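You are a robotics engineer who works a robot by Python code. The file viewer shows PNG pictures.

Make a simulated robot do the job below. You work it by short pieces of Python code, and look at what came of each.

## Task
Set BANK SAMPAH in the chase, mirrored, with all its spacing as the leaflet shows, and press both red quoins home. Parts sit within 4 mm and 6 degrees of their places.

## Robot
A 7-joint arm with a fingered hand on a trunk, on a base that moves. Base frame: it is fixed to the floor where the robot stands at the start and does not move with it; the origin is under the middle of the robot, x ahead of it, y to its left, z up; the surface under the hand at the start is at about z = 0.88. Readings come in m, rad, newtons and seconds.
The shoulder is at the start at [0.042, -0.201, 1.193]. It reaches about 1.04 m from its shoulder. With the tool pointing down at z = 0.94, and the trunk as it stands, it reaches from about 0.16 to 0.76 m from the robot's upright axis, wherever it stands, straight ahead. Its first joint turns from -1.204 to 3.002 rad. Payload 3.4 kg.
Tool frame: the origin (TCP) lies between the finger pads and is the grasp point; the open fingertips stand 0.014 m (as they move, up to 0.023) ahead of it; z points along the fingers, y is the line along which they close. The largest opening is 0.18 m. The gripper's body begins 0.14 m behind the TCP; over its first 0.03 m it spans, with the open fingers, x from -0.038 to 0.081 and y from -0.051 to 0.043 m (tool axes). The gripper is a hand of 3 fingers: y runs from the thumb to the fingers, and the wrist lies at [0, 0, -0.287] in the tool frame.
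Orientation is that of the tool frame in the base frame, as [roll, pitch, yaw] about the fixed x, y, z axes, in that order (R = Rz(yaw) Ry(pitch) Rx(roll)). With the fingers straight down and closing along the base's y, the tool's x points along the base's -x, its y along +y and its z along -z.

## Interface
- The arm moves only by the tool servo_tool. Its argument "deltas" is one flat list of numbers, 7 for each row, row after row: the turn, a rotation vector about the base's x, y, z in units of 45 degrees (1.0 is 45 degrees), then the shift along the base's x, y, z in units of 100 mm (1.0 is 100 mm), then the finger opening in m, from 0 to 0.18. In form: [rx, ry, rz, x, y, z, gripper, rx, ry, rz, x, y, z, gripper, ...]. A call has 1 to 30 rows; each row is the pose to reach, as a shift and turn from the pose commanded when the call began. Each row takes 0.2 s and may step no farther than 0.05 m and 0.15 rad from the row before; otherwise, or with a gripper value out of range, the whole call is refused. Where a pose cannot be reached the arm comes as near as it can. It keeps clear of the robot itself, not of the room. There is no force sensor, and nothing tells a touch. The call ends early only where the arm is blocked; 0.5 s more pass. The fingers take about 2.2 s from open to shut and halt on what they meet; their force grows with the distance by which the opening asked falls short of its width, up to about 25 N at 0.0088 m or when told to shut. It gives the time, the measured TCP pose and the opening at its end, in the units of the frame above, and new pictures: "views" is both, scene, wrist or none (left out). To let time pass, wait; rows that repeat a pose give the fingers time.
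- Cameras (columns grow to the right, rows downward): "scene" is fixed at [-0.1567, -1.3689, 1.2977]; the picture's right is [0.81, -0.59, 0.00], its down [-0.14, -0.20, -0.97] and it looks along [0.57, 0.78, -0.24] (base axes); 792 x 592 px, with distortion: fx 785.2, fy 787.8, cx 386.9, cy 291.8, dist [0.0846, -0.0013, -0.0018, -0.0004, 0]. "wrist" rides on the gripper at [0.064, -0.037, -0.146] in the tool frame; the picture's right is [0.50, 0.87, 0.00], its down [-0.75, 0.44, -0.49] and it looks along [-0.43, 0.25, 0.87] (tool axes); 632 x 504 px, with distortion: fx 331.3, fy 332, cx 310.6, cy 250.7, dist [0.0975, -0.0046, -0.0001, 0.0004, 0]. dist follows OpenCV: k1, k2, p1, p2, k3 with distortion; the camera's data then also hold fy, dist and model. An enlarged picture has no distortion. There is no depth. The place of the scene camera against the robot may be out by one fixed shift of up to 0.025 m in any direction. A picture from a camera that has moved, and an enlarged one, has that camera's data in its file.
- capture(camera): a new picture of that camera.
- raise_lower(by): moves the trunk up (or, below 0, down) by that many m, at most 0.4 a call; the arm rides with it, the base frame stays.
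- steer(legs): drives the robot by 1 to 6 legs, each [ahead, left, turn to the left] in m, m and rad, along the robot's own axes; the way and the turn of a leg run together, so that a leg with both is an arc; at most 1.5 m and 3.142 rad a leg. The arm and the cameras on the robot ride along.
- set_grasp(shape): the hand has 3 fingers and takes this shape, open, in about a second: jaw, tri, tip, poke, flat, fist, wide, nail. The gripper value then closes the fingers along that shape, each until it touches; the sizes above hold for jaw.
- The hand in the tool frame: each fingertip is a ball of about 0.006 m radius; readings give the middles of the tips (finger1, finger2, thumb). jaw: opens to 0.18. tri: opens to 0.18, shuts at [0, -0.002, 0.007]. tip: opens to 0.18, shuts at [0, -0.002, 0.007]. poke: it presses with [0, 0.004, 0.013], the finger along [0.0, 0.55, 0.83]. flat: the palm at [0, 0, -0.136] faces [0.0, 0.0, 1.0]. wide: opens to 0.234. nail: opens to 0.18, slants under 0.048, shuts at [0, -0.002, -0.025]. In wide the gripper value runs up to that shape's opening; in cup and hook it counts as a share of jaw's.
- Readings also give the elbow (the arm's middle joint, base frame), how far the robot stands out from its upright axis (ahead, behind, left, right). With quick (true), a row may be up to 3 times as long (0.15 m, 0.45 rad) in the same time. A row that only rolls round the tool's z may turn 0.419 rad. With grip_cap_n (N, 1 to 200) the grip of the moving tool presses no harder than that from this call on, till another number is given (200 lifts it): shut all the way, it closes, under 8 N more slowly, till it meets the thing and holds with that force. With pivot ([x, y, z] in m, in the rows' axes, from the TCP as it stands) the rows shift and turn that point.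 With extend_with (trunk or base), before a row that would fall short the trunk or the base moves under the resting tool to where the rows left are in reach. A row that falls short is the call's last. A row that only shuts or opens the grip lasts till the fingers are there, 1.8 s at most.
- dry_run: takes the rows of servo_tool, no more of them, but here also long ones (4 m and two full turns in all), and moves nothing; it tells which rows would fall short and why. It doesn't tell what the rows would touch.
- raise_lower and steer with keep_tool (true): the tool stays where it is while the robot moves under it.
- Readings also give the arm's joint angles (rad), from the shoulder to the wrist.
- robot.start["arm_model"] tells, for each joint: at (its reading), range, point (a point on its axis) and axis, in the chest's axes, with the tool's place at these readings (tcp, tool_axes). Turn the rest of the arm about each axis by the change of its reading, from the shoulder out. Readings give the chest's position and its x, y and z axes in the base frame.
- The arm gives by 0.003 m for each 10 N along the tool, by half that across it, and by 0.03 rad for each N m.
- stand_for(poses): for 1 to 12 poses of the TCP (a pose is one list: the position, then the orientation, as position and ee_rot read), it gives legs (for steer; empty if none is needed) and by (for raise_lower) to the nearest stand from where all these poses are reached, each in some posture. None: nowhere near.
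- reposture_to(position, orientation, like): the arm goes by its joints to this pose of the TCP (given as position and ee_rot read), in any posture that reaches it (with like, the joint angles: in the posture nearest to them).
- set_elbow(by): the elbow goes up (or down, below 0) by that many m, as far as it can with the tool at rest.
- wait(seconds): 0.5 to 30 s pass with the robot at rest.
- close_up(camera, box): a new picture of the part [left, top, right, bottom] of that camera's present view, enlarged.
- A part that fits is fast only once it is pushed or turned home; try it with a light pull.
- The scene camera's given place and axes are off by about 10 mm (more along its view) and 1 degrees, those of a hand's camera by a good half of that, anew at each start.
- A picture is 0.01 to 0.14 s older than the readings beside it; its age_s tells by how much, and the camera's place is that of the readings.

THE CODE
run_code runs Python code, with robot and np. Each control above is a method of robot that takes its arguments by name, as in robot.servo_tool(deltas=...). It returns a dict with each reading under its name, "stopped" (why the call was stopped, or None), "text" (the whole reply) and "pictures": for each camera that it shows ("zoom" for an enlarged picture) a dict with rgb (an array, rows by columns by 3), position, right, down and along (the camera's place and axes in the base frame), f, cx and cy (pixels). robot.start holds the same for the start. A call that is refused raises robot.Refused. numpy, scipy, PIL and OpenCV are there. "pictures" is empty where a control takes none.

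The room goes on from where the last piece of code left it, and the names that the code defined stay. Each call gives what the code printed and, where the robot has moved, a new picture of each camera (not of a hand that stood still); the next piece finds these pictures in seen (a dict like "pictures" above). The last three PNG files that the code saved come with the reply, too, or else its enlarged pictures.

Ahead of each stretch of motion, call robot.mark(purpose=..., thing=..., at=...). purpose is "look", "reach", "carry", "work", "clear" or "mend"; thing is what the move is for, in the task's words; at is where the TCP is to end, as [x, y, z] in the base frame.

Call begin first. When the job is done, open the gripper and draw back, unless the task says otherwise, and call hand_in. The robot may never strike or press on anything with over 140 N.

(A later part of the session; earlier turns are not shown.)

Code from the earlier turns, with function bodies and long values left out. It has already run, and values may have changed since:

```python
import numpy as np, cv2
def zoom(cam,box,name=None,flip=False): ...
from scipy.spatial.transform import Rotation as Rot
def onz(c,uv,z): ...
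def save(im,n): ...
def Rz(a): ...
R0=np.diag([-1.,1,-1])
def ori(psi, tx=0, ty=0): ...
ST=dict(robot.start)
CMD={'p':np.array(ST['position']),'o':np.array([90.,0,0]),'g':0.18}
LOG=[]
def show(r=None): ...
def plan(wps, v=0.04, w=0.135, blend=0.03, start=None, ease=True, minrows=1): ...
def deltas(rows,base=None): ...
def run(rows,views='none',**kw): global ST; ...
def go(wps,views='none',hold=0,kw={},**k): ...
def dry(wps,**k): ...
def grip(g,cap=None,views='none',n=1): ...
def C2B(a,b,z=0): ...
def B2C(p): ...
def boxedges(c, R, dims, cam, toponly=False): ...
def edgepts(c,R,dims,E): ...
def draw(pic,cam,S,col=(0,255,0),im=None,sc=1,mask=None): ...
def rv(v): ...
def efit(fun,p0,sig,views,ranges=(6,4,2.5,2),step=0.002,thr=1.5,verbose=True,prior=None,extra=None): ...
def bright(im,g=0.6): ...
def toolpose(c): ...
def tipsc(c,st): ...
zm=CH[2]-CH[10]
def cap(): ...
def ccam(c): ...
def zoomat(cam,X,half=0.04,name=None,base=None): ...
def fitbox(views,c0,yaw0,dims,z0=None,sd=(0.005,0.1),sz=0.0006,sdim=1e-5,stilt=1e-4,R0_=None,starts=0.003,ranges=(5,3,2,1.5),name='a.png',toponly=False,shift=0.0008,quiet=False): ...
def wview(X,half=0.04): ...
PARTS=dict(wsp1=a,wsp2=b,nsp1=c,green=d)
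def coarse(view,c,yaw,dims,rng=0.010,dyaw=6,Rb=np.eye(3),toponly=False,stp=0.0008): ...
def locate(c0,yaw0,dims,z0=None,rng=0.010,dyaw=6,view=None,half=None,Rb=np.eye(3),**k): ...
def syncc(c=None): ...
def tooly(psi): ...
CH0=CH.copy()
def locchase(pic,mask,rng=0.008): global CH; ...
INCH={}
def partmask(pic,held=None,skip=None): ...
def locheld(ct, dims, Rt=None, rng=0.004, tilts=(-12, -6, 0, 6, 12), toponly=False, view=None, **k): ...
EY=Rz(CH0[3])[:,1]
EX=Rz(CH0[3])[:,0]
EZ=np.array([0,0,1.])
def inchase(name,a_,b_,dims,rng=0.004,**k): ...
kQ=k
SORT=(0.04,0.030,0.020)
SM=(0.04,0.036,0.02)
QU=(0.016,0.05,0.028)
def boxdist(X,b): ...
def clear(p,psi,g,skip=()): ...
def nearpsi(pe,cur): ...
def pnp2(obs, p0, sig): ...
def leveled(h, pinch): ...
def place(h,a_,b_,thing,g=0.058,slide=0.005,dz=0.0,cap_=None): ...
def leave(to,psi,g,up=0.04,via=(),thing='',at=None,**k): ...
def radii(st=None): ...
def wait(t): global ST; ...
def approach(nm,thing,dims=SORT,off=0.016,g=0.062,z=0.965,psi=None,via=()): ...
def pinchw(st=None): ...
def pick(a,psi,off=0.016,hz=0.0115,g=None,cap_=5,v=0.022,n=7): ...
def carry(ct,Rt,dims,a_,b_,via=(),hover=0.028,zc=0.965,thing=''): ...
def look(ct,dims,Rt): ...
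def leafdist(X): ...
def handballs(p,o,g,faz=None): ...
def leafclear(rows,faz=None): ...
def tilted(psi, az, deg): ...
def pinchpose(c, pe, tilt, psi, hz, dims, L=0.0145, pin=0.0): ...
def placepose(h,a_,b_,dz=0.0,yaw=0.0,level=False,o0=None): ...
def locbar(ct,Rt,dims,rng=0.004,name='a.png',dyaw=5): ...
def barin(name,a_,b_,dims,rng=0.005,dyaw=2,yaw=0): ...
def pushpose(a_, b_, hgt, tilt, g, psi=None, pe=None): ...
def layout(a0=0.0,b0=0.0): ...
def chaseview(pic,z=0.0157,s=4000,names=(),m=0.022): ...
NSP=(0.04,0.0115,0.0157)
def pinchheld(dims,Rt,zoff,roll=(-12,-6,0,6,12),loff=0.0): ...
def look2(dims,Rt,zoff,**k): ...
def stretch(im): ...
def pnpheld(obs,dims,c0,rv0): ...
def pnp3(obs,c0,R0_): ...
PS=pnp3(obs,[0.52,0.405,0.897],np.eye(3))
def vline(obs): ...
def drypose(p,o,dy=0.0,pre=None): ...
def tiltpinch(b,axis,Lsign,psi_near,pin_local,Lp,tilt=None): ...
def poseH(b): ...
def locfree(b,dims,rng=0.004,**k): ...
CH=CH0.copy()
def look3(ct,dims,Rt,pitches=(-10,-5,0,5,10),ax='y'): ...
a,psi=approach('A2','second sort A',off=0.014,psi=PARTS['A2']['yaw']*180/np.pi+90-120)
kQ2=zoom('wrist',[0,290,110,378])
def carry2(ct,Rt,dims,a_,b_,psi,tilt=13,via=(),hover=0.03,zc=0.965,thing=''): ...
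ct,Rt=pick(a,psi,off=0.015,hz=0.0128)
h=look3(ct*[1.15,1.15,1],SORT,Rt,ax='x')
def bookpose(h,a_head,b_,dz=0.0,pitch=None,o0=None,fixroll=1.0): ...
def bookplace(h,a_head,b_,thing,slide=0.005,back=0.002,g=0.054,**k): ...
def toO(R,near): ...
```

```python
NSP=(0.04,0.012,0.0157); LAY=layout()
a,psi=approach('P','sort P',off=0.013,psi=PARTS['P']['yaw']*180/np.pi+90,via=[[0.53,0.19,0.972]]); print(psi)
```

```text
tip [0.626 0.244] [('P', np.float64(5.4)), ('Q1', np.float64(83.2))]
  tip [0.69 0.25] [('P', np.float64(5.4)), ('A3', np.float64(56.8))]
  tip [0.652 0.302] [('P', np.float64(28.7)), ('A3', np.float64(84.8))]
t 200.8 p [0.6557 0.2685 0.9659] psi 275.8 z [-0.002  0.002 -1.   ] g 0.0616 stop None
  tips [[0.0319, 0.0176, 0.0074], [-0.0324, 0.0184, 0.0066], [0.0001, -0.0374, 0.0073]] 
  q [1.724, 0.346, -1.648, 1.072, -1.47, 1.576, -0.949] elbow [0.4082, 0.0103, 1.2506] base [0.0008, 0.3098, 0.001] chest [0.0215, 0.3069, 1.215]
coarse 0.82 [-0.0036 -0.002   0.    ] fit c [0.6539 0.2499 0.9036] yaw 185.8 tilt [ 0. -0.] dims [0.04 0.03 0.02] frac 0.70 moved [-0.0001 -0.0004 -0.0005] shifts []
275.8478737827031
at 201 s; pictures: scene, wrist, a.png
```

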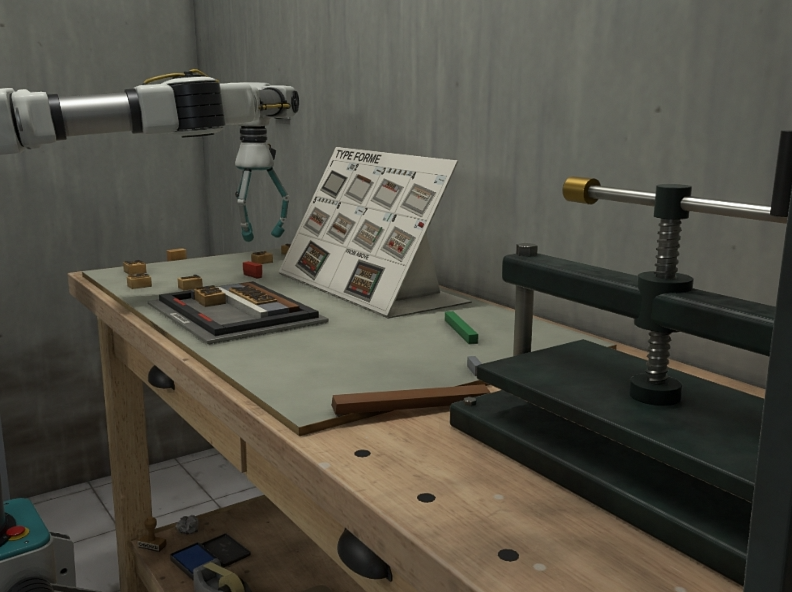

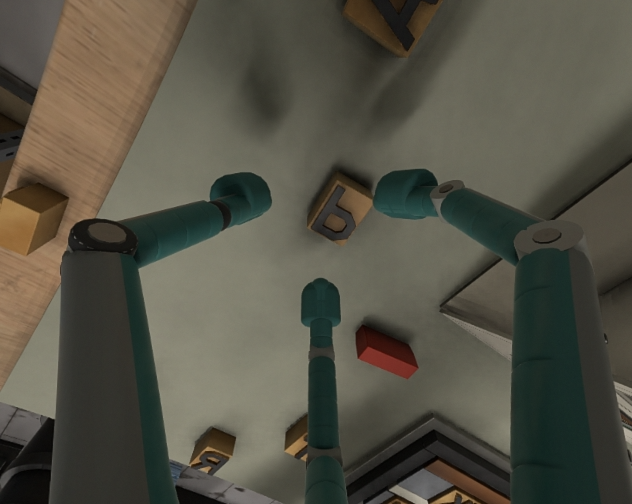

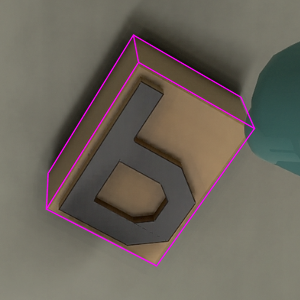

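```python
ct,Rt=pick(a,psi,off=0.013,hz=0.0135)
assert 0.044<pinchw()<0.0512
ct[:2]*=0.017/0.013
carry2(ct,Rt,SORT,-0.098,-0.092,88,thing='sort P',via=[[0.52,0.15,0.97]])
h=look3(ct,SORT,Rt,ax='x')
```

```text
t 205.7 width 0.0222 radii [0.0294 0.0253 0.0037] pinch 0.0489
t 212.8 width 0.0211 radii [0.0289 0.0257 0.0037] pinch 0.0477 q [1.733, 1.686, -1.578, 2.128, -1.637, 1.461, 2.047]
held 0.52 0.66 [0.0008 0.0169 0.0111] [ -7.2 -17.7  -5. ] tips [[-0.024, -0.0052, 0.0054], [0.0235, -0.0032, 0.0019], [0.0018, -0.021, 0.0017]]
chase off [ 0.0007 -0.0014  0.0002] yaw 0.20 frac 0.77 sd [0.0003 0.0003 0.0002]
at 213 s; pictures: scene, wrist, a.png
```

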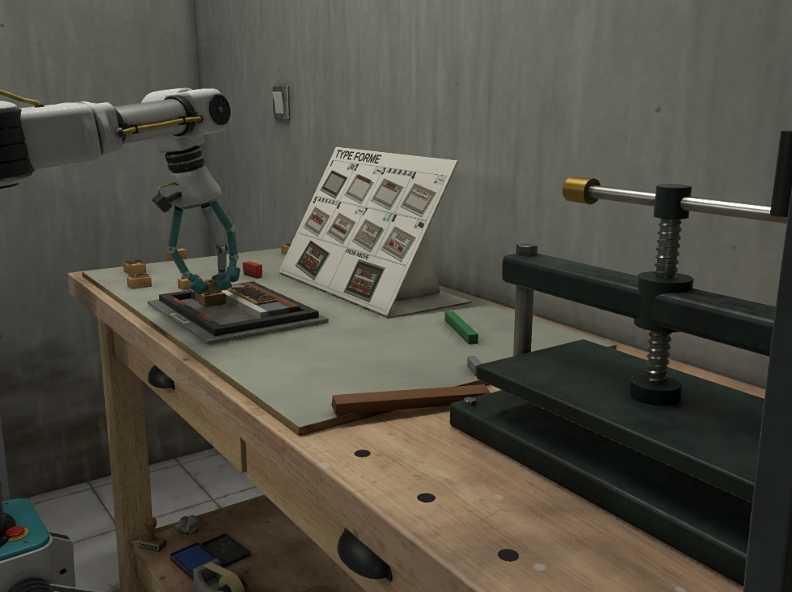

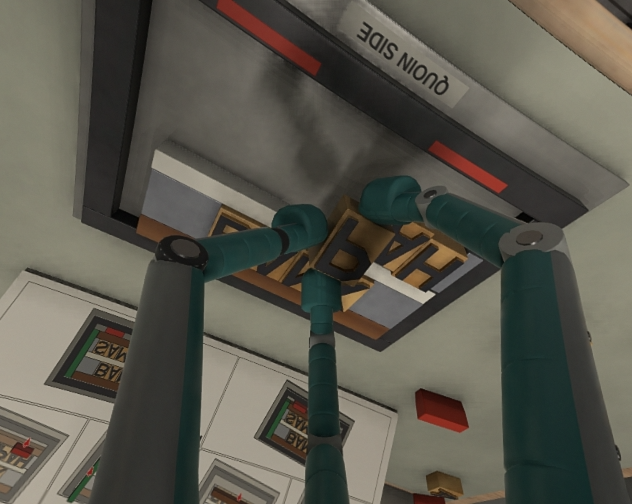

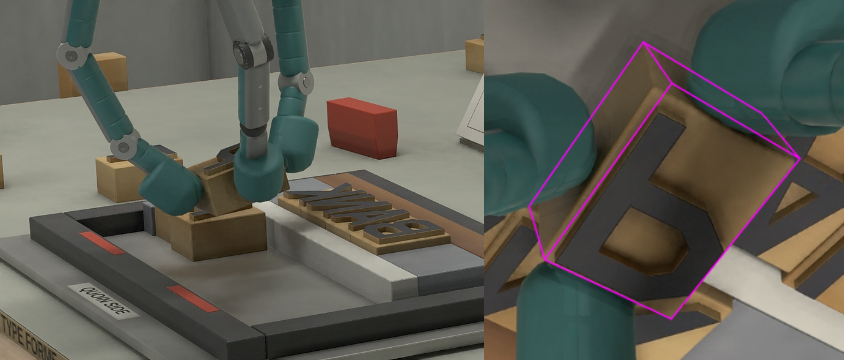

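```python
bookplace(h,-0.0738,-0.0866,'sort P',slide=0.006,pitch=15.3,fixroll=0.8)
inchase('P',-0.096,-0.0875,SORT); i1=fitbox.im; del PARTS['P']
i3=chaseview(cap(),0.02,names=['nspL','H','A2','P','white'])[300:600,:600]
a,psi=approach('M','sort M',dims=SM,off=0.016,psi=PARTS['M']['yaw']*180/np.pi+90); print(psi)
save(np.concatenate([i3,i1,fitbox.im],1),'a.png')
```

```text
tips in chase at place [[-0.1218, -0.0914, 0.0143], [-0.075, -0.0895, 0.0234], [-0.096, -0.1073, 0.0179]]
at [0.0021 0.0004 0.    ]
0.0578 [0.0335 0.0391 0.0332]
chase off [ 0.0019 -0.0006  0.0007] yaw 0.34 frac 0.63 sd [0.0003 0.0003 0.0002]
P a -97.2 b -87.6 yaw 1.4  | head -77.2 left -72.6 right -102.6 frac 0.66
  tip [0.384 0.352] [('M', np.float64(5.3)), ('Q1', np.float64(255.5))]
  tip [0.383 0.288] [('M', np.float64(5.3)), ('Q1', np.float64(214.5))]
  tip [0.439 0.319] [('M', np.float64(28.3)), ('Q1', np.float64(194.5))]
t 221.1 p [0.4009 0.3213 0.9636] psi 178.8 z [ 0.002 -0.007 -1.   ] g 0.0605 stop None
  tips [[0.0321, 0.0178, 0.0072], [-0.0318, 0.0187, 0.0077], [0.0001, -0.0372, 0.0074]] 
  q [1.662, 0.454, -1.506, 1.923, -1.518, 1.642, 1.494] elbow [0.3949, -0.0313, 1.229] base [0.0008, 0.3098, 0.001] chest [0.0203, 0.3084, 1.2151]
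coarse 0.79 [-0.0012  0.0004  0.    ] fit c [0.3849 0.3207 0.9035] yaw 89.7 tilt [-0.  0.] dims [0.04  0.036 0.02 ] frac 0.69 moved [-0.      0.0002 -0.0006] shifts []
179.65063607273896
at 221 s; pictures: scene, wrist, a.png
```

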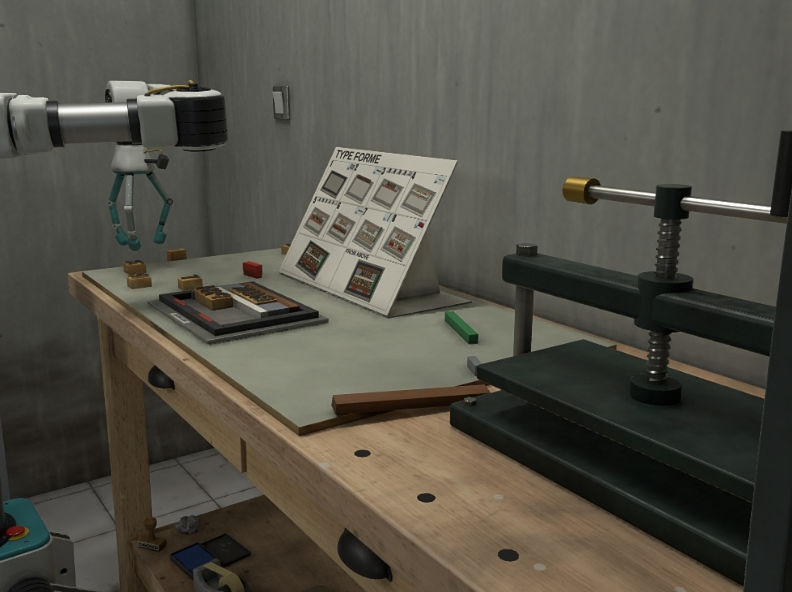

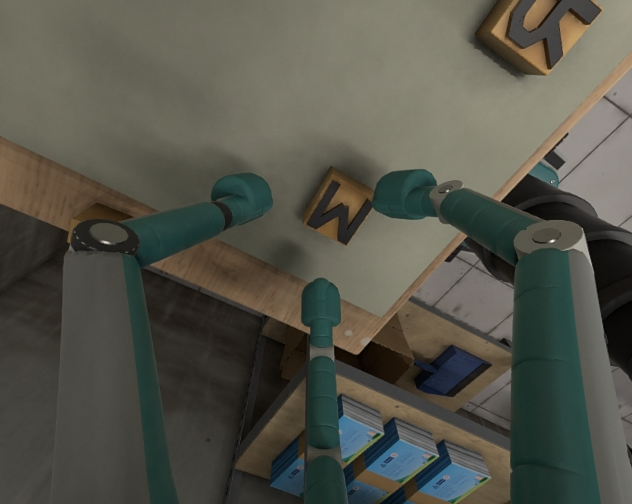

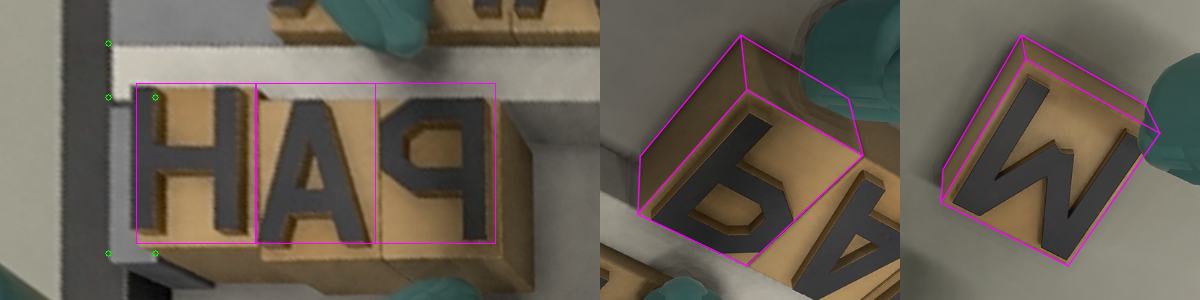

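```python
ct,Rt=pick(a,psi,off=0.0178,hz=0.0135)
assert 0.044<pinchw()<0.0512
ct[:2]*=0.020/0.0178
carry2(ct,Rt,SM,-0.098,-0.125,88,thing='sort M')
h=look3(ct,SM,Rt,ax='x')
```

```text
t 226.3 width 0.0218 radii [0.0284 0.0264 0.0033] pinch 0.0480
t 230.4 width 0.0204 radii [0.0284 0.026  0.003 ] pinch 0.0472 q [1.499, 1.721, -1.363, 2.049, -1.606, 1.431, 1.941]
held 0.56 0.70 [-0.0002  0.0201  0.0113] [-11.  -12.4  -3.9] tips [[-0.0246, -0.0076, 0.0035], [0.0226, -0.0074, 0.0032], [-0.0, -0.0236, 0.0002]]
chase off [ 0.0014 -0.0009  0.0006] yaw 0.12 frac 0.70 sd [0.0003 0.0003 0.0002]
at 230 s; pictures: scene, wrist, a.png
```

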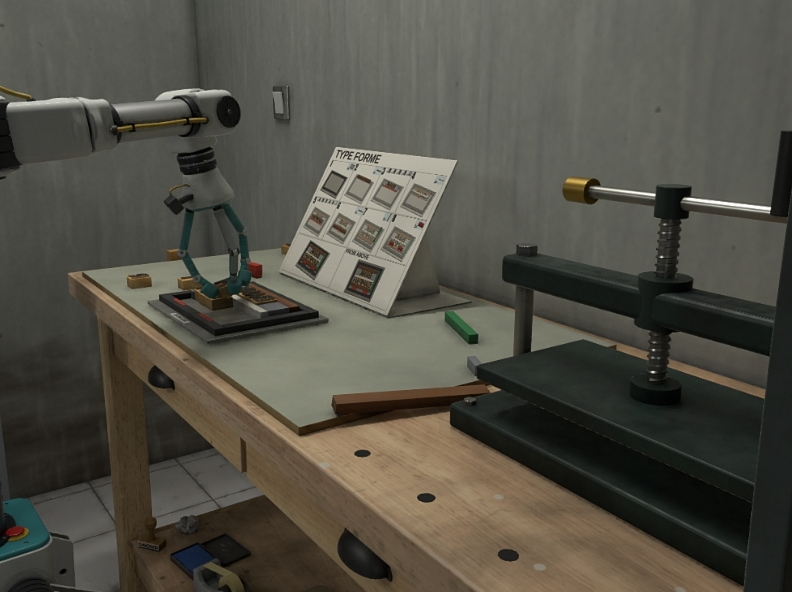

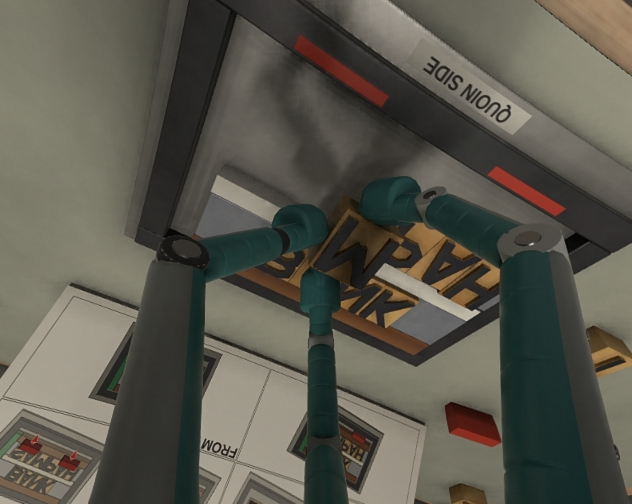

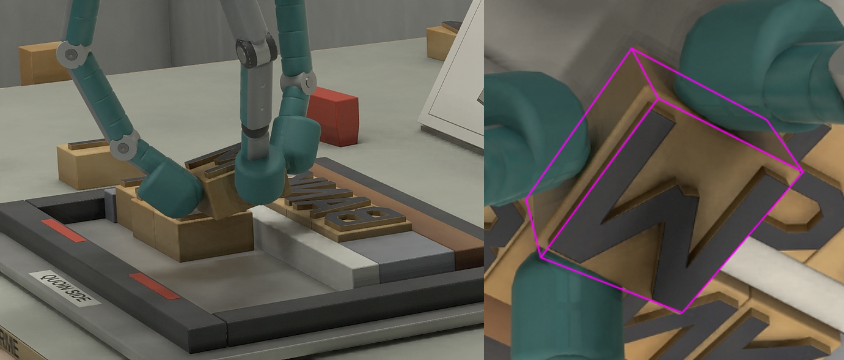

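```python
bookplace(h,-0.0738,-0.1197,'sort M',slide=0.007,pitch=13.5,fixroll=0.6)
inchase('M',-0.096,-0.1205,SM); i1=fitbox.im; del PARTS['M']
i3=chaseview(cap(),0.02,names=['nspL','H','A2','P','M','white'])[300:600,:700]
save(np.concatenate([i3,i1],1),'a.png')
a=PARTS['A3']; pe=np.degrees(a['yaw'])+90
p,o=pinchpose(a['c'],pe,8,pe,0.0135,SORT,L=0.0145); print(p,o)
syncc(); wp=[(CMD['p']+[0,0,0.04],None,None),([0.56,0.24,0.975],[140,4,4],0.06),(p+[-0.012,0,0.05],o,0.06)]
dry(wp+[(p,o,None)],blend=[0.018,0.06,0.001]); leafclear(plan(wp,blend=[0.018,0.06]),30)
```

```text
tips in chase at place [[-0.1216, -0.1263, 0.0138], [-0.0756, -0.1261, 0.0246], [-0.0971, -0.1425, 0.0175]]
at [-0.0018 -0.0012  0.0019]
0.0579 [0.0341 0.0388 0.0338]
chase off [ 0.     -0.0021  0.0009] yaw 0.18 frac 0.58 sd [0.0003 0.0003 0.0003]
M a -97.9 b -120.9 yaw -0.1  | head -77.9 left -102.9 right -138.9 frac 0.53
[0.7733 0.3014 0.9165] [185.8496   8.       0.    ]
every row is in reach
fingertips at the last pose, as now bent (base frame): [[0.761, 0.273, 0.906], [0.751, 0.335, 0.906], [0.807, 0.307, 0.913]]
leaflet clearance (np.float64(0.0777), 'camera', array([  0.729,   0.292,   0.968, 178.517]))
at 235 s; pictures: scene, wrist, a.png
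```

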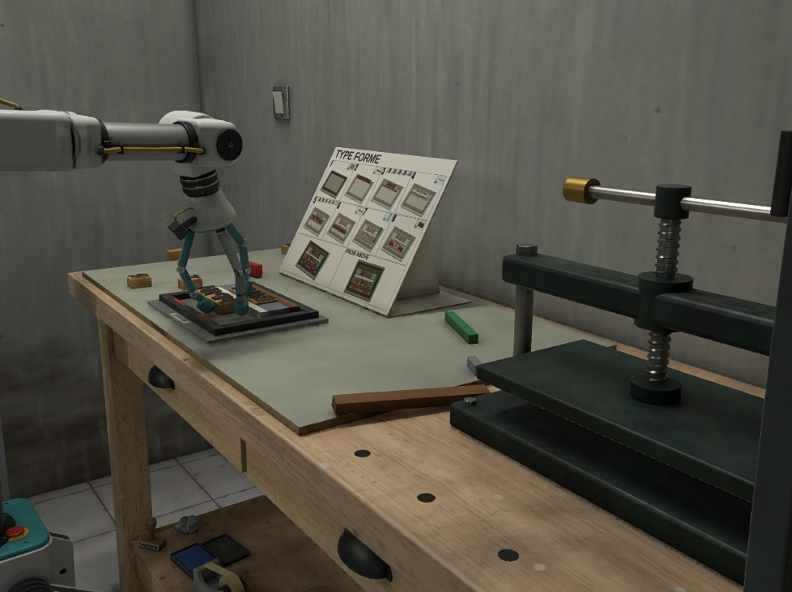

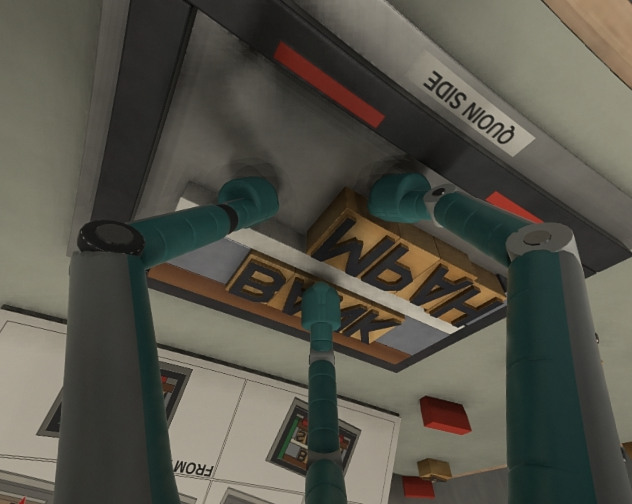

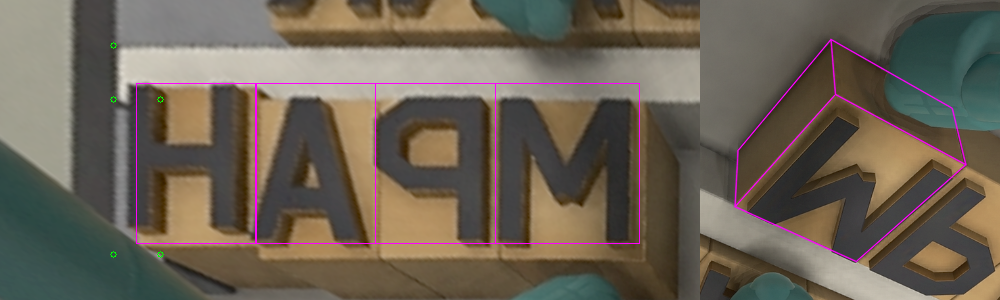

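```python
robot.mark(purpose='reach',thing='third sort A',at=[float(x) for x in p])
go(wp,views='both',blend=[0.018,0.06]); show()
a=PARTS['A3']=locate(a['c'][:2],a['yaw'],SORT,rng=0.006)
W9=cap(); W9ST=dict(ST)
```

```text
t 239.8 p [0.7611 0.3024 0.966 ] psi 185.8 z [ 0.136  0.021 -0.991] g 0.0594 stop None
  tips [[0.0309, 0.0182, 0.0065], [-0.0315, 0.0182, 0.0071], [-0.0003, -0.0351, 0.0063]] 
  q [1.672, 0.115, -1.424, 0.628, -1.724, 1.555, 0.403] elbow [0.4255, 0.0965, 1.2215] base [0.0008, 0.3098, 0.001] chest [0.0254, 0.3085, 1.2021]
coarse 0.88 [-0.0004  0.0004  0.    ] fit c [0.7597 0.3009 0.9036] yaw 96.7 tilt [-0.  0.] dims [0.04 0.03 0.02] frac 0.59 moved [ 0.0001  0.0005 -0.0004] shifts []
at 240 s; pictures: scene, wrist, a.png
```

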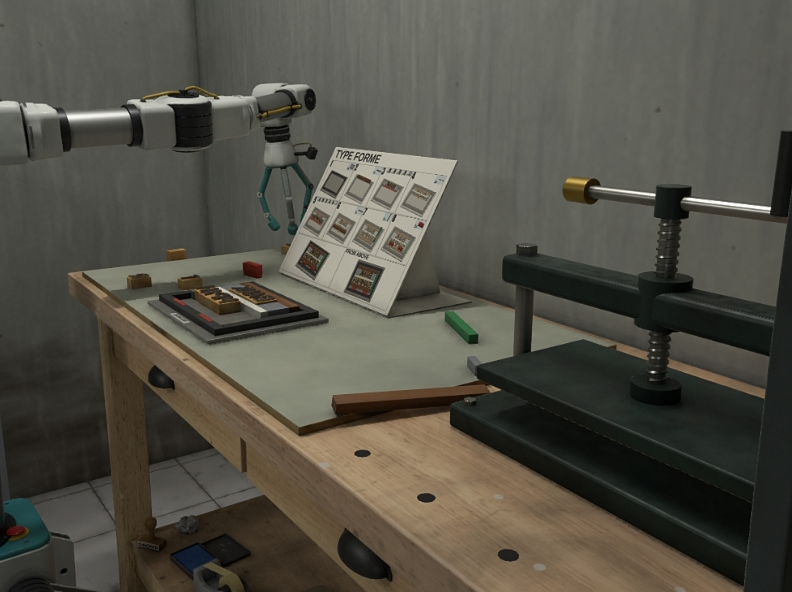

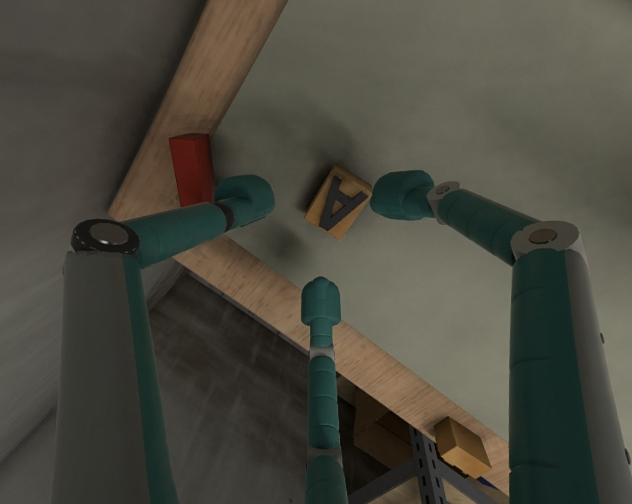

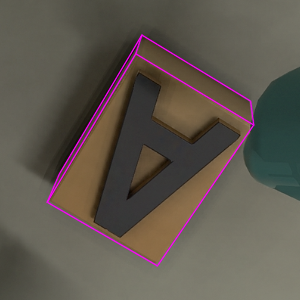

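```python
kQ3=zoom('wrist',[135,120,255,240]); save(stretch(kQ3['rgb']),'b.png')
P=onz(ccam(kQ),[(311,412),(304,447),(168,397),(173,428)],zm+0.028); print(P)
d=P[2]-P[0]; yw=np.arctan2(d[1],d[0])+np.pi/2; c=(P[0]+P[1])/2+0.025*d/np.linalg.norm(d)
PARTS['Q2']=locate(c[:2],yw,QU,toponly=True,view=(kQ2,None),dyaw=8,rng=0.008,name=None)
pe=np.degrees(a['yaw'])+90; p,o=pinchpose(a['c'],pe,8,pe,0.0135,SORT,L=0.0145)
B=handballs(p,o,0.06); print('clearance to quoin',min(boxdist(b[0],PARTS['Q2'])-b[1] for b in B if b[0][2]-b[1]<zm+0.03))
assert min(boxdist(b[0],PARTS['Q2'])-b[1] for b in B if b[0][2]-b[1]<zm+0.03)>0.006
syncc(); go([(p+[-0.002,0,0.026],o,None),(p,o,None)],v=0.02,blend=0.012)
grip(0.040,5,'both',n=6); print('width',ST['grip_width'],'radii',radii(),pinchw(),ST['fingertips'])
R=ori(*o); Rt=R.T@a['R']; ct=(a['c']-p)@R
h=locheld(ct,SORT,Rt,tilts=(0,)); print(ct); print((tipsc(cap(),ST)-h['c'])@h['R'])
```

```text
[[0.825  0.3601 0.9221]
 [0.8392 0.3696 0.9221]
 [0.8504 0.3297 0.9221]
 [0.8609 0.3395 0.9221]]
coarse 0.78 [ 0.0008 -0.0016  0.    ] fit c [0.8487 0.3447 0.9081] yaw 34.4 tilt [ 0. -0.] dims [0.016 0.05  0.028] frac 0.68 moved [-0.0002  0.0006  0.    ] shifts []
clearance to quoin 0.03357131882839806
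width 0.0395 radii [0.0282 0.0275 0.0257] 0.04822032766375608 [[0.0249, 0.0133, 0.0085], [-0.0233, 0.0147, 0.0074], [0.0, -0.0257, 0.0072]]
held coarse 0.74 frac 0.72 in tool [-0.0023  0.013   0.0118] euler(base) [-0.4  2.6 96.7]
[0.     0.015  0.0107]
[[-0.0273  0.0007  0.002 ]
 [ 0.0208  0.0023  0.005 ]
 [-0.0026 -0.0377  0.0095]]
at 244 s; pictures: scene, wrist, b.png, a.png
```

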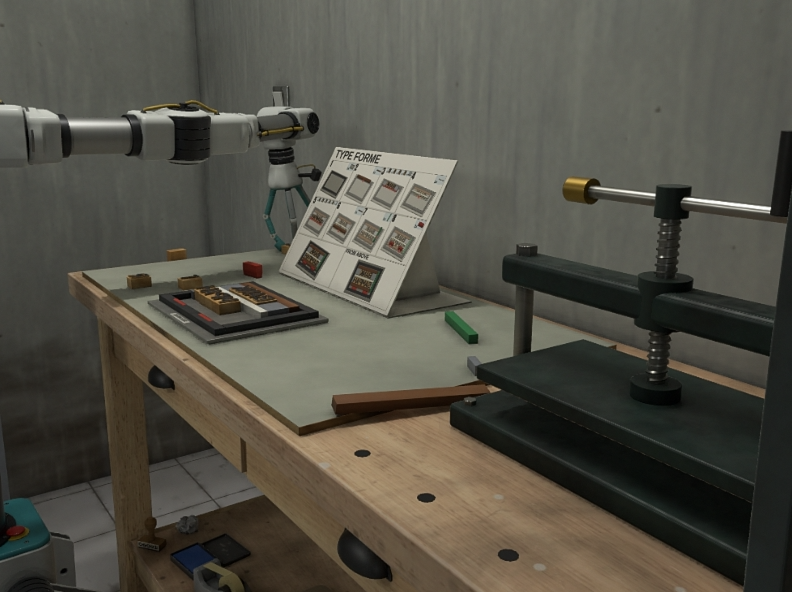

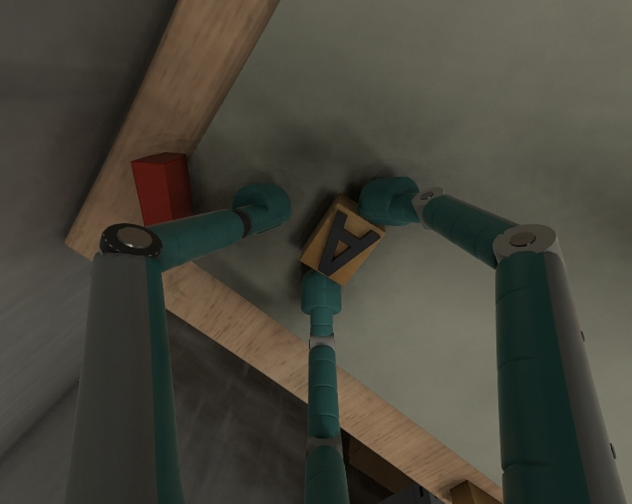

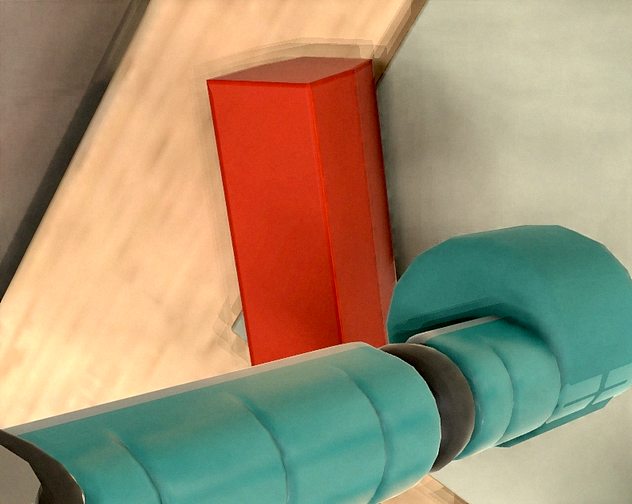

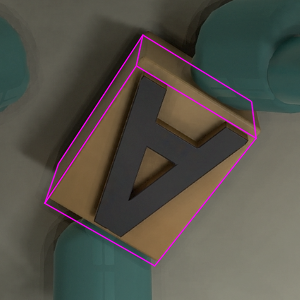

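```python
W10=cap(); kQ4=zoom('wrist',[105,135,225,245])
def carry3(ct,Rt,dims,a_,b_,psi,pitch=13.5,via=(),hover=0.03,zc=0.965,thing='',back=None):
    R2=Rot.from_euler('xyz',[0,-np.radians(pitch),CH0[3]]).as_matrix()@Rt.T; o=toO(R2,psi); assert abs(o[0]-psi)<25
    p=Rz(CH0[3])@np.array([a_,b_,dims[2]/2+0.004])+CH0[:3]-R2@ct
    robot.mark(purpose='carry',thing=thing,at=[float(x) for x in p])
    syncc(); s=CMD['p'].copy(); o0=CMD['o'].copy()
    first=plan([(s+[0,0,0.012],None,None)],v=0.006,ease=False); st=dict(p=first[-1,:3],o=first[-1,3:6],g=first[-1,6])
    wp=[(np.r_[s[:2]+(0 if back is None else np.array(back)),zc],None,None)]+[(v,o0+(o-o0)*(i+1)/(len(via)+1),None) for i,v in enumerate(via)]+[(np.r_[p[:2],max(zc,p[2]+hover+0.01)],o,None),(p+hover*EZ,o,None)]
    rows=np.r_[first,plan(wp,blend=[0.02]+[0.06]*len(via)+[0.02],start=st)]
    run(rows,'both'); print('t',ST['time_s'],'width',ST['grip_width'],'radii',radii(),'pinch %.4f'%pinchw(),'q',ST['joint angles'])
def look4(ct,dims,Rt,pair,rolls=range(-12,13,4),chase=True):
    # part pinched along its x axis between the tips in pair
    pic=cap(); p,R=toolpose(pic); T=np.array(ST['fingertips']); mid=T[list(pair)].mean(0); ax=T[pair[0]]-T[pair[1]]; ax/=np.linalg.norm(ax); ax*=np.sign(ax@Rt[:,0])
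    ax=(ax+Rt[:,0]); ax/=np.linalg.norm(ax); Ra=rv(np.cross(Rt[:,0],ax))@Rt; loc=(ct-mid)@Ra; loc[0]=0
    view=wview(p+R@ct,0.036); cam=ccam(view[0]); best=None
    def pose(q):
        Rq=R@Ra@Rot.from_euler('xyz',q[3:6]).as_matrix(); return p+R@mid+Rq@q[:3],Rq
    sig=np.array([0.0007,0.003,0.002,0.15,0.025,0.025]); p0=np.r_[loc,0,0,0]
    for r_ in rolls:
        for dl in(-0.002,0,0.002):
            q=p0+[0,dl,0,np.radians(r_),0,0]; c,Rq=pose(q); E=boxedges(c,Rq,dims,cam['position'])
            q=efit(lambda q,i:(cam,edgepts(*pose(q),dims,E)),q,sig,[view],ranges=(2.5,1.8,1.2),step=0.0015,verbose=False,prior=p0)
            sc=efit.score-2*((q-p0)**2/sig**2).sum()
            if best is None or sc>best[0]: best=(sc,q,efit.frac)
    c,Rq=pose(best[1]); h=dict(c=c,R=Rq,dims=np.array(dims),ct=(c-p)@R,Rt=R.T@Rq,pin=p+R@mid)
    print('held frac %.2f'%best[2],'centre from pinch',best[1][:3],'euler',Rot.from_matrix(Rq).as_euler('xyz',degrees=True).round(1))
    i1=draw(view[0],cam,edgepts(c,Rq,dims,boxedges(c,Rq,dims,cam['position'])),(255,0,255),stretch(view[0]['rgb']))
    if chase: locchase(pic,partmask(pic,h))
    k=zoomat('scene',c,0.04); cs=ccam(k)
    save(np.concatenate([cv2.resize(bright(k['rgb'],0.7),(538,400)),cv2.resize(i1,(502,400))],1),'a.png'); return h
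carry3(ct,Rt,SORT,-0.098,-0.159,88,thing='third sort A',via=[[0.56,0.22,0.975]],back=[-0.012,0])
h=look4(ct,SORT,Rt,(0,1))
```

```text
t 249.8 width 0.039 radii [0.0276 0.0275 0.0257] pinch 0.0474 q [1.531, 1.733, -1.332, 2.105, -1.719, 1.517, 1.991]
held frac 0.60 centre from pinch [ 0.0009 -0.0021 -0.0023] euler [ -1.6 -13.6  -1.8]
chase off [ 0.0018 -0.0014  0.0001] yaw 0.10 frac 0.69 sd [0.0003 0.0003 0.0003]
at 250 s; pictures: scene, wrist, a.png
```

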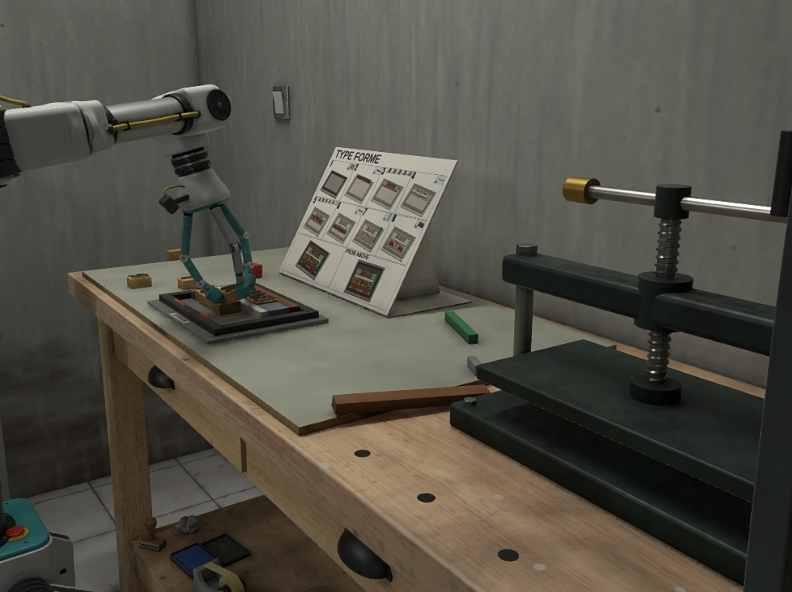

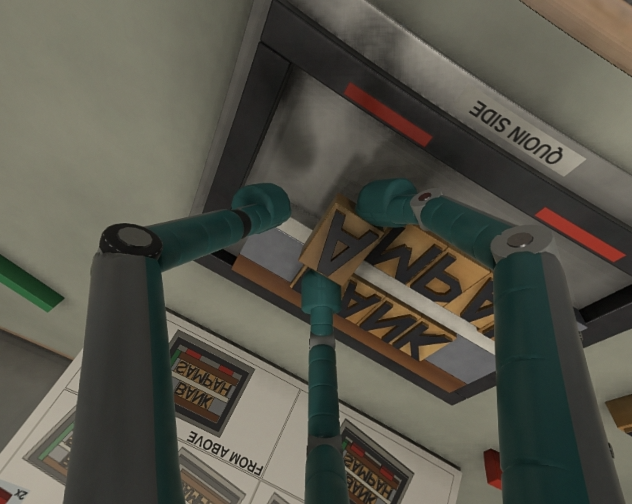

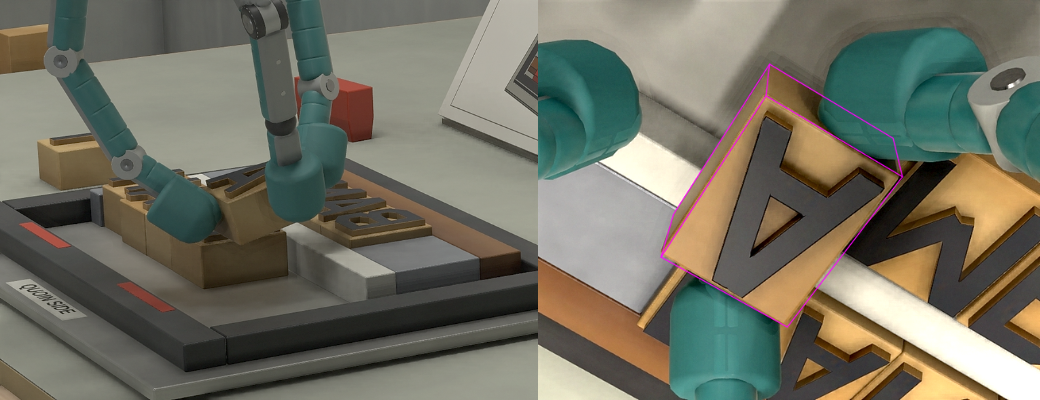

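```python
bookplace(h,-0.0736,-0.1526,'third sort A',slide=0.007,pitch=14.0,fixroll=1)
inchase('A3',-0.096,-0.1535,SORT); del PARTS['A3']
SS=(0.04,0.02,0.03); PS['dims']=np.array(SS); pe=271.7
p,o=pinchpose(PS['c'],pe,-30,pe,0.015,SS,L=0.0145,pin=-0.003); print(p,o,[b[0].round(4) for b in handballs(p,o,0.06)[0:45:15]],handballs(p,o,0.04)[30][0])
p2,o2=pinchpose(np.array([0.52,0.30,zm+0.01]),pe,52,pe,0.015,SORT,L=0.0145); print(p2,o2)
p3,o3=pinchpose(np.array([0.52,0.30,zm+0.01]),pe,22,pe,0.0135,SORT,L=0.0145)
syncc(); wp=[(CMD['p']+[0,0,0.04],None,None),([0.49,0.30,0.975],[215,-8,0],0.06),(p-0.05*ori(*o)[:,2]+[0,-0.005,0.01],o,0.06)]
dry(wp+[(p,o,None)],blend=[0.018,0.06,0.001])
rows=np.array([np.r_[wp[1][0],wp[1][1],.06],np.r_[p,o,.06],np.r_[p+[0,0,0.05],o,.06],np.r_[0.52,0.36,0.96,pe,0,0,.06],np.r_[0.52,0.32,0.95,pe,30,0,.06],np.r_[p2,o2,.06],np.r_[p3,o3,.06]])
print(robot.dry_run(deltas=deltas(rows))['text'])
B=handballs(p2,o2,0.06); print('low',sorted([(round(b[0][2]-b[1]-zm,4),b[2]) for b in B])[:8],[(round(b[0][2]-b[1]-zm,3),b[0].round(3),b[2]) for b in B[45:]])
```

```text
tips in chase at place [[-0.121, -0.1511, 0.0105], [-0.0752, -0.1498, 0.0226], [-0.099, -0.1899, 0.0216]]
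at [0.0007 0.0003 0.0028]
0.0512 [0.0304 0.0294 0.0332]
chase off [ 0.0008 -0.0006  0.0011] yaw 0.21 frac 0.62 sd [0.0003 0.0003 0.0003]
A3 a -92.7 b -152.4 yaw 1.3  | head -72.7 left -137.4 right -167.4 frac 0.37
[0.5194 0.4393 0.8942] [271.7 -30.    0. ] [array([0.5511, 0.4211, 0.8971]), array([0.4888, 0.4193, 0.8971]), array([0.5186, 0.4669, 0.8701])] [0.5188 0.4583 0.8751]
[0.5199 0.3033 0.9249] [271.7  52.    0. ]
would fall short: row 26, 27, 28, 29 (row 26: joint 3, 7 at its end (1 is at the shoulder); short by 0.009 m and 2.758 rad; another posture of the arm reaches the last pose; with extend_with the robot looks for a place from which the rows are in reach)
fingertips at the last pose, as now bent (base frame): [[0.544, 0.423, 0.898], [0.495, 0.422, 0.897], [0.517, 0.465, 0.87]]
would fall short: row 2, 3, 4, 5, 6, 7 (row 2: joint 6, 7 at its end (1 is at the shoulder); short by 0.09 m and 2.897 rad; another posture of the arm reaches the last pose; with extend_with the robot looks for a place from which the rows are in reach)
fingertips at the last pose, as now bent (base frame): [[0.544, 0.298, 0.907], [0.495, 0.298, 0.907], [0.517, 0.346, 0.924]]
low [(np.float64(0.0054), 'finger150'), (np.float64(0.0054), 'finger30'), (np.float64(0.0085), 'finger150'), (np.float64(0.0085), 'finger30'), (np.float64(0.0116), 'finger150'), (np.float64(0.0116), 'finger30'), (np.float64(0.0148), 'finger150'), (np.float64(0.0148), 'finger30')] [(np.float64(0.078), array([0.523, 0.185, 1.017]), 'body-0.15'), (np.float64(0.097), array([0.524, 0.165, 1.033]), 'body-0.17'), (np.float64(0.119), array([0.525, 0.146, 1.048]), 'body-0.20'), (np.float64(0.14), array([0.525, 0.118, 1.07 ]), 'body-0.23'), (np.float64(0.156), array([0.527, 0.077, 1.102]), 'body-0.29'), (np.float64(0.136), array([0.591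, 0.205, 1.054]), 'camera')]
at 253 s; pictures: scene, wrist, a.png
```

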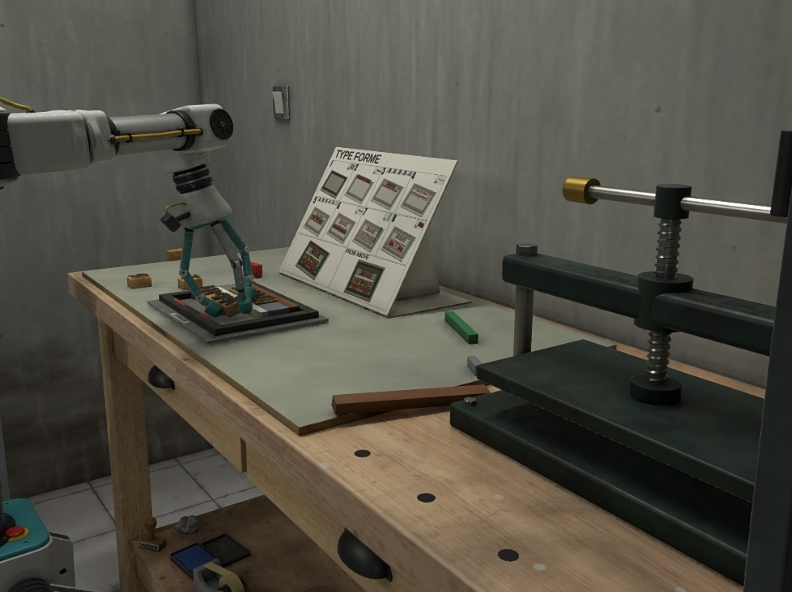

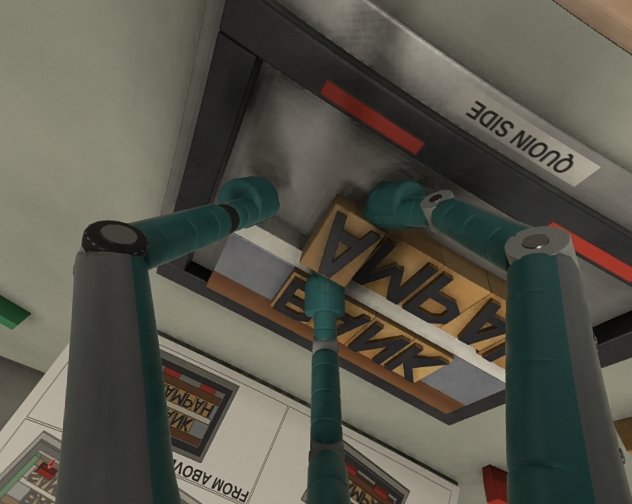

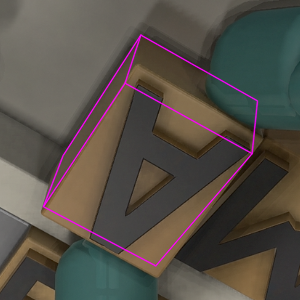

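```python
def deltas(rows,base=None):
    b=base or CMD; d=[]; prev=np.zeros(3)
    for r in rows:
        v_=Rot.from_matrix(ori(*r[3:6])@b['R'].T).as_rotvec(); n=np.linalg.norm(v_)
        if n>1e-6:
            alt=v_*(1-2*np.pi/n)
            if np.linalg.norm(alt-prev)<np.linalg.norm(v_-prev): v_=alt
        prev=v_
        d+=list(v_/np.radians(45))+list((r[:3]-b['p'])/0.1)+[float(np.clip(r[6],0,0.18))]
    return [float(x) for x in d]
print(LOG[-2]['position'],LOG[-1]['position'],LOG[-1]['fingertips'])
p_,R_=syncc()
rows=np.array([np.r_[p_+[0,0,-0.0012],CMD['o'],0.061]]*3)
run(rows,'both'); print(radii(),toolpose(cap())[0]-p_)
pic=cap(); locchase(pic,partmask(pic)); inchase('A3',-0.096,-0.1535,SORT)
kc=zoom('scene',[180,270,270,337]); save(np.concatenate([cv2.resize(bright(kc['rgb'],0.7),(538,400)),cv2.resize(fitbox.im,(400,400))],1),'a.png')
```

```text
[0.397, -0.1551, 0.9292] [0.3977, -0.1561, 0.9281] [[0.0243, 0.0183, 0.0065], [-0.024, 0.017, 0.0063], [-0.0003, -0.0332, 0.0083]]
[0.0372 0.0369 0.0376] [ 0.0013  0.001  -0.0008]
chase off [ 0.0016 -0.0009  0.001 ] yaw 0.32 frac 0.62 sd [0.0003 0.0003 0.0003]
A3 a -95.1 b -155.2 yaw 1.9  | head -75.1 left -140.2 right -170.2 frac 0.59
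at 254 s; pictures: scene, wrist, a.png
```

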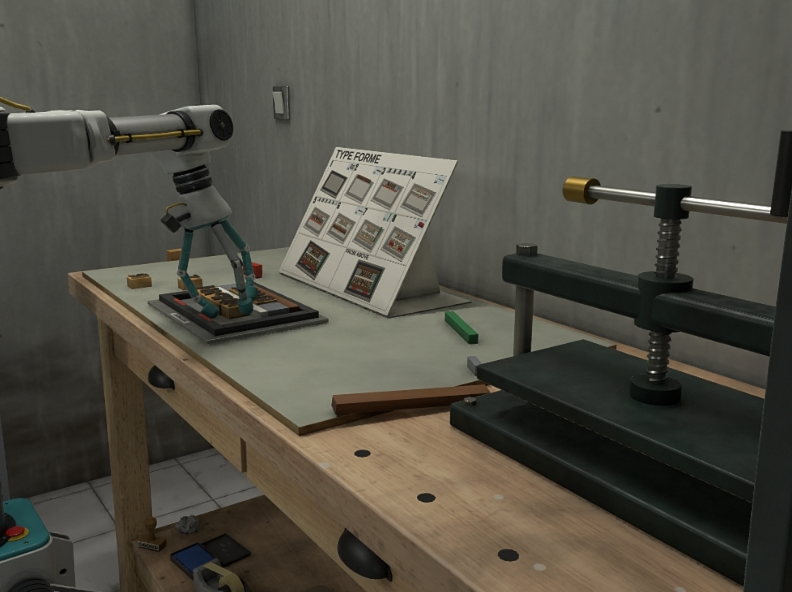

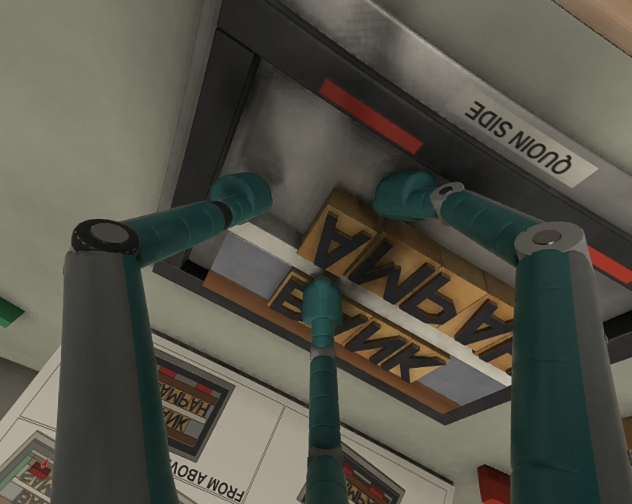

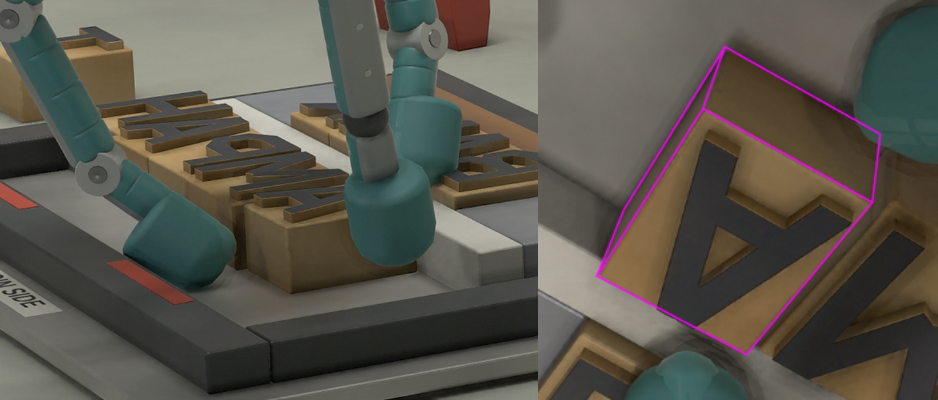

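```python
syncc(); wp=[(CMD['p']+[0,0,0.04],None,None),([0.49,0.30,0.975],[215,-8,0],0.06),(p-0.05*ori(*o)[:,2]+[0,-0.005,0.01],o,0.06)]
rows=np.array([np.r_[wp[0][0],CMD['o'],.06],np.r_[wp[1][0],wp[1][1],.06],np.r_[wp[2][0],o,.06],np.r_[p,o,.06],np.r_[p+[0,0,0.05],o,.06],np.r_[0.52,0.36,0.96,pe,0,0,.06],np.r_[0.52,0.32,0.95,pe,30,0,.06],np.r_[p2,o2,.06],np.r_[p3,o3,.06]])
t=robot.dry_run(deltas=deltas(rows))['text']; print(t)
if t.startswith('every'):
    robot.mark(purpose='reach',thing='sort S lying on its side',at=[float(x) for x in p])
    go(wp,views='both',blend=[0.018,0.06]); show()
    f=locfree(PS,SS); print(Rot.from_matrix(f['R']).as_euler('xyz',degrees=True))
```

```text
every row is in reach
fingertips at the last pose, as now bent (base frame): [[0.55, 0.297, 0.905], [0.487, 0.295, 0.905], [0.516, 0.348, 0.926]]
t 261.3 p [0.5166 0.4592 0.947 ] psi 271.4 z [ 0.01  -0.498 -0.867] g 0.0609 stop None
  tips [[0.0325, 0.0181, 0.007], [-0.0317, 0.0185, 0.0081], [0.0003, -0.0376, 0.0081]] 
  q [1.796, -0.354, -1.861, 0.808, -1.464, 1.894, -0.501] elbow [0.3848, 0.2718, 1.2533] base [0.0008, 0.3098, 0.001] chest [0.0229, 0.3119, 1.2037]
fit c [0.5185 0.4178 0.8948] yaw 1.2 tilt [-0.6  0.1] dims [0.04 0.02 0.03] frac 0.81 moved [-0.0006 -0.0015 -0.0004] shifts []
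[-0.3443 -0.133   2.8819]
at 261 s; pictures: scene, wrist, a.png
```

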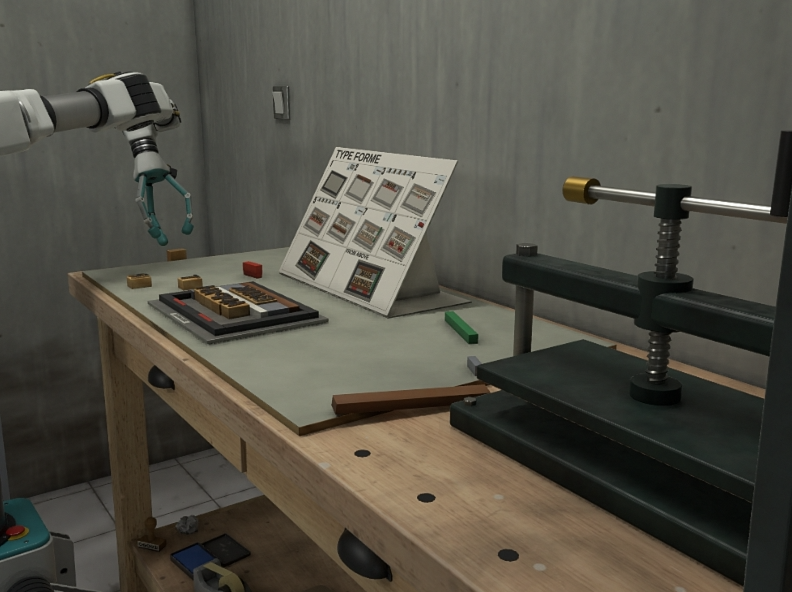

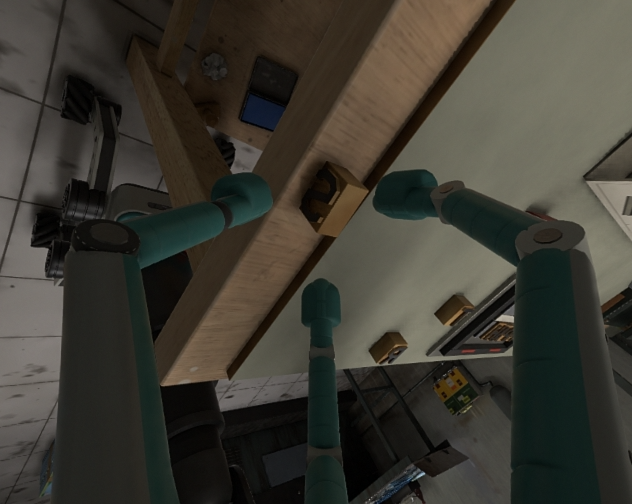

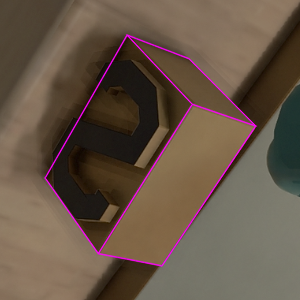

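```python
PS=f; pe=270+np.degrees(np.arctan2(f['R'][1,0],f['R'][0,0]))-0.3
p,o=pinchpose(PS['c'],pe,-30,pe,0.0155,SS,L=0.0147,pin=-0.0022)
syncc(); go([(p-0.028*ori(*o)[:,2],o,None),(p,o,None)],v=0.015,blend=0.012); print(toolpose(cap())[0]-p)
grip(0.040,5,'both',n=6); print('width',ST['grip_width'],'radii',radii(),pinchw())
R=ori(*o); RS=PS['R']@rv([-np.pi/2,0,0]); Rt=R.T@RS; ct=(PS['c']-p)@R; print(RS.round(2))
h=look4(ct,SORT,Rt,(0,1),rolls=(-6,0,6),chase=False)
```

```text
[-0.0007 -0.0007  0.0005]
width 0.041 radii [0.0288 0.0277 0.027 ] 0.04951222071367836
[[ 1.    0.   -0.05]
 [ 0.05 -0.01  1.  ]
 [ 0.   -1.   -0.01]]
held frac 0.57 centre from pinch [-0.0002  0.0004 -0.0018] euler [-90.6   0.1   1.6]
at 265 s; pictures: scene, wrist, a.png
```

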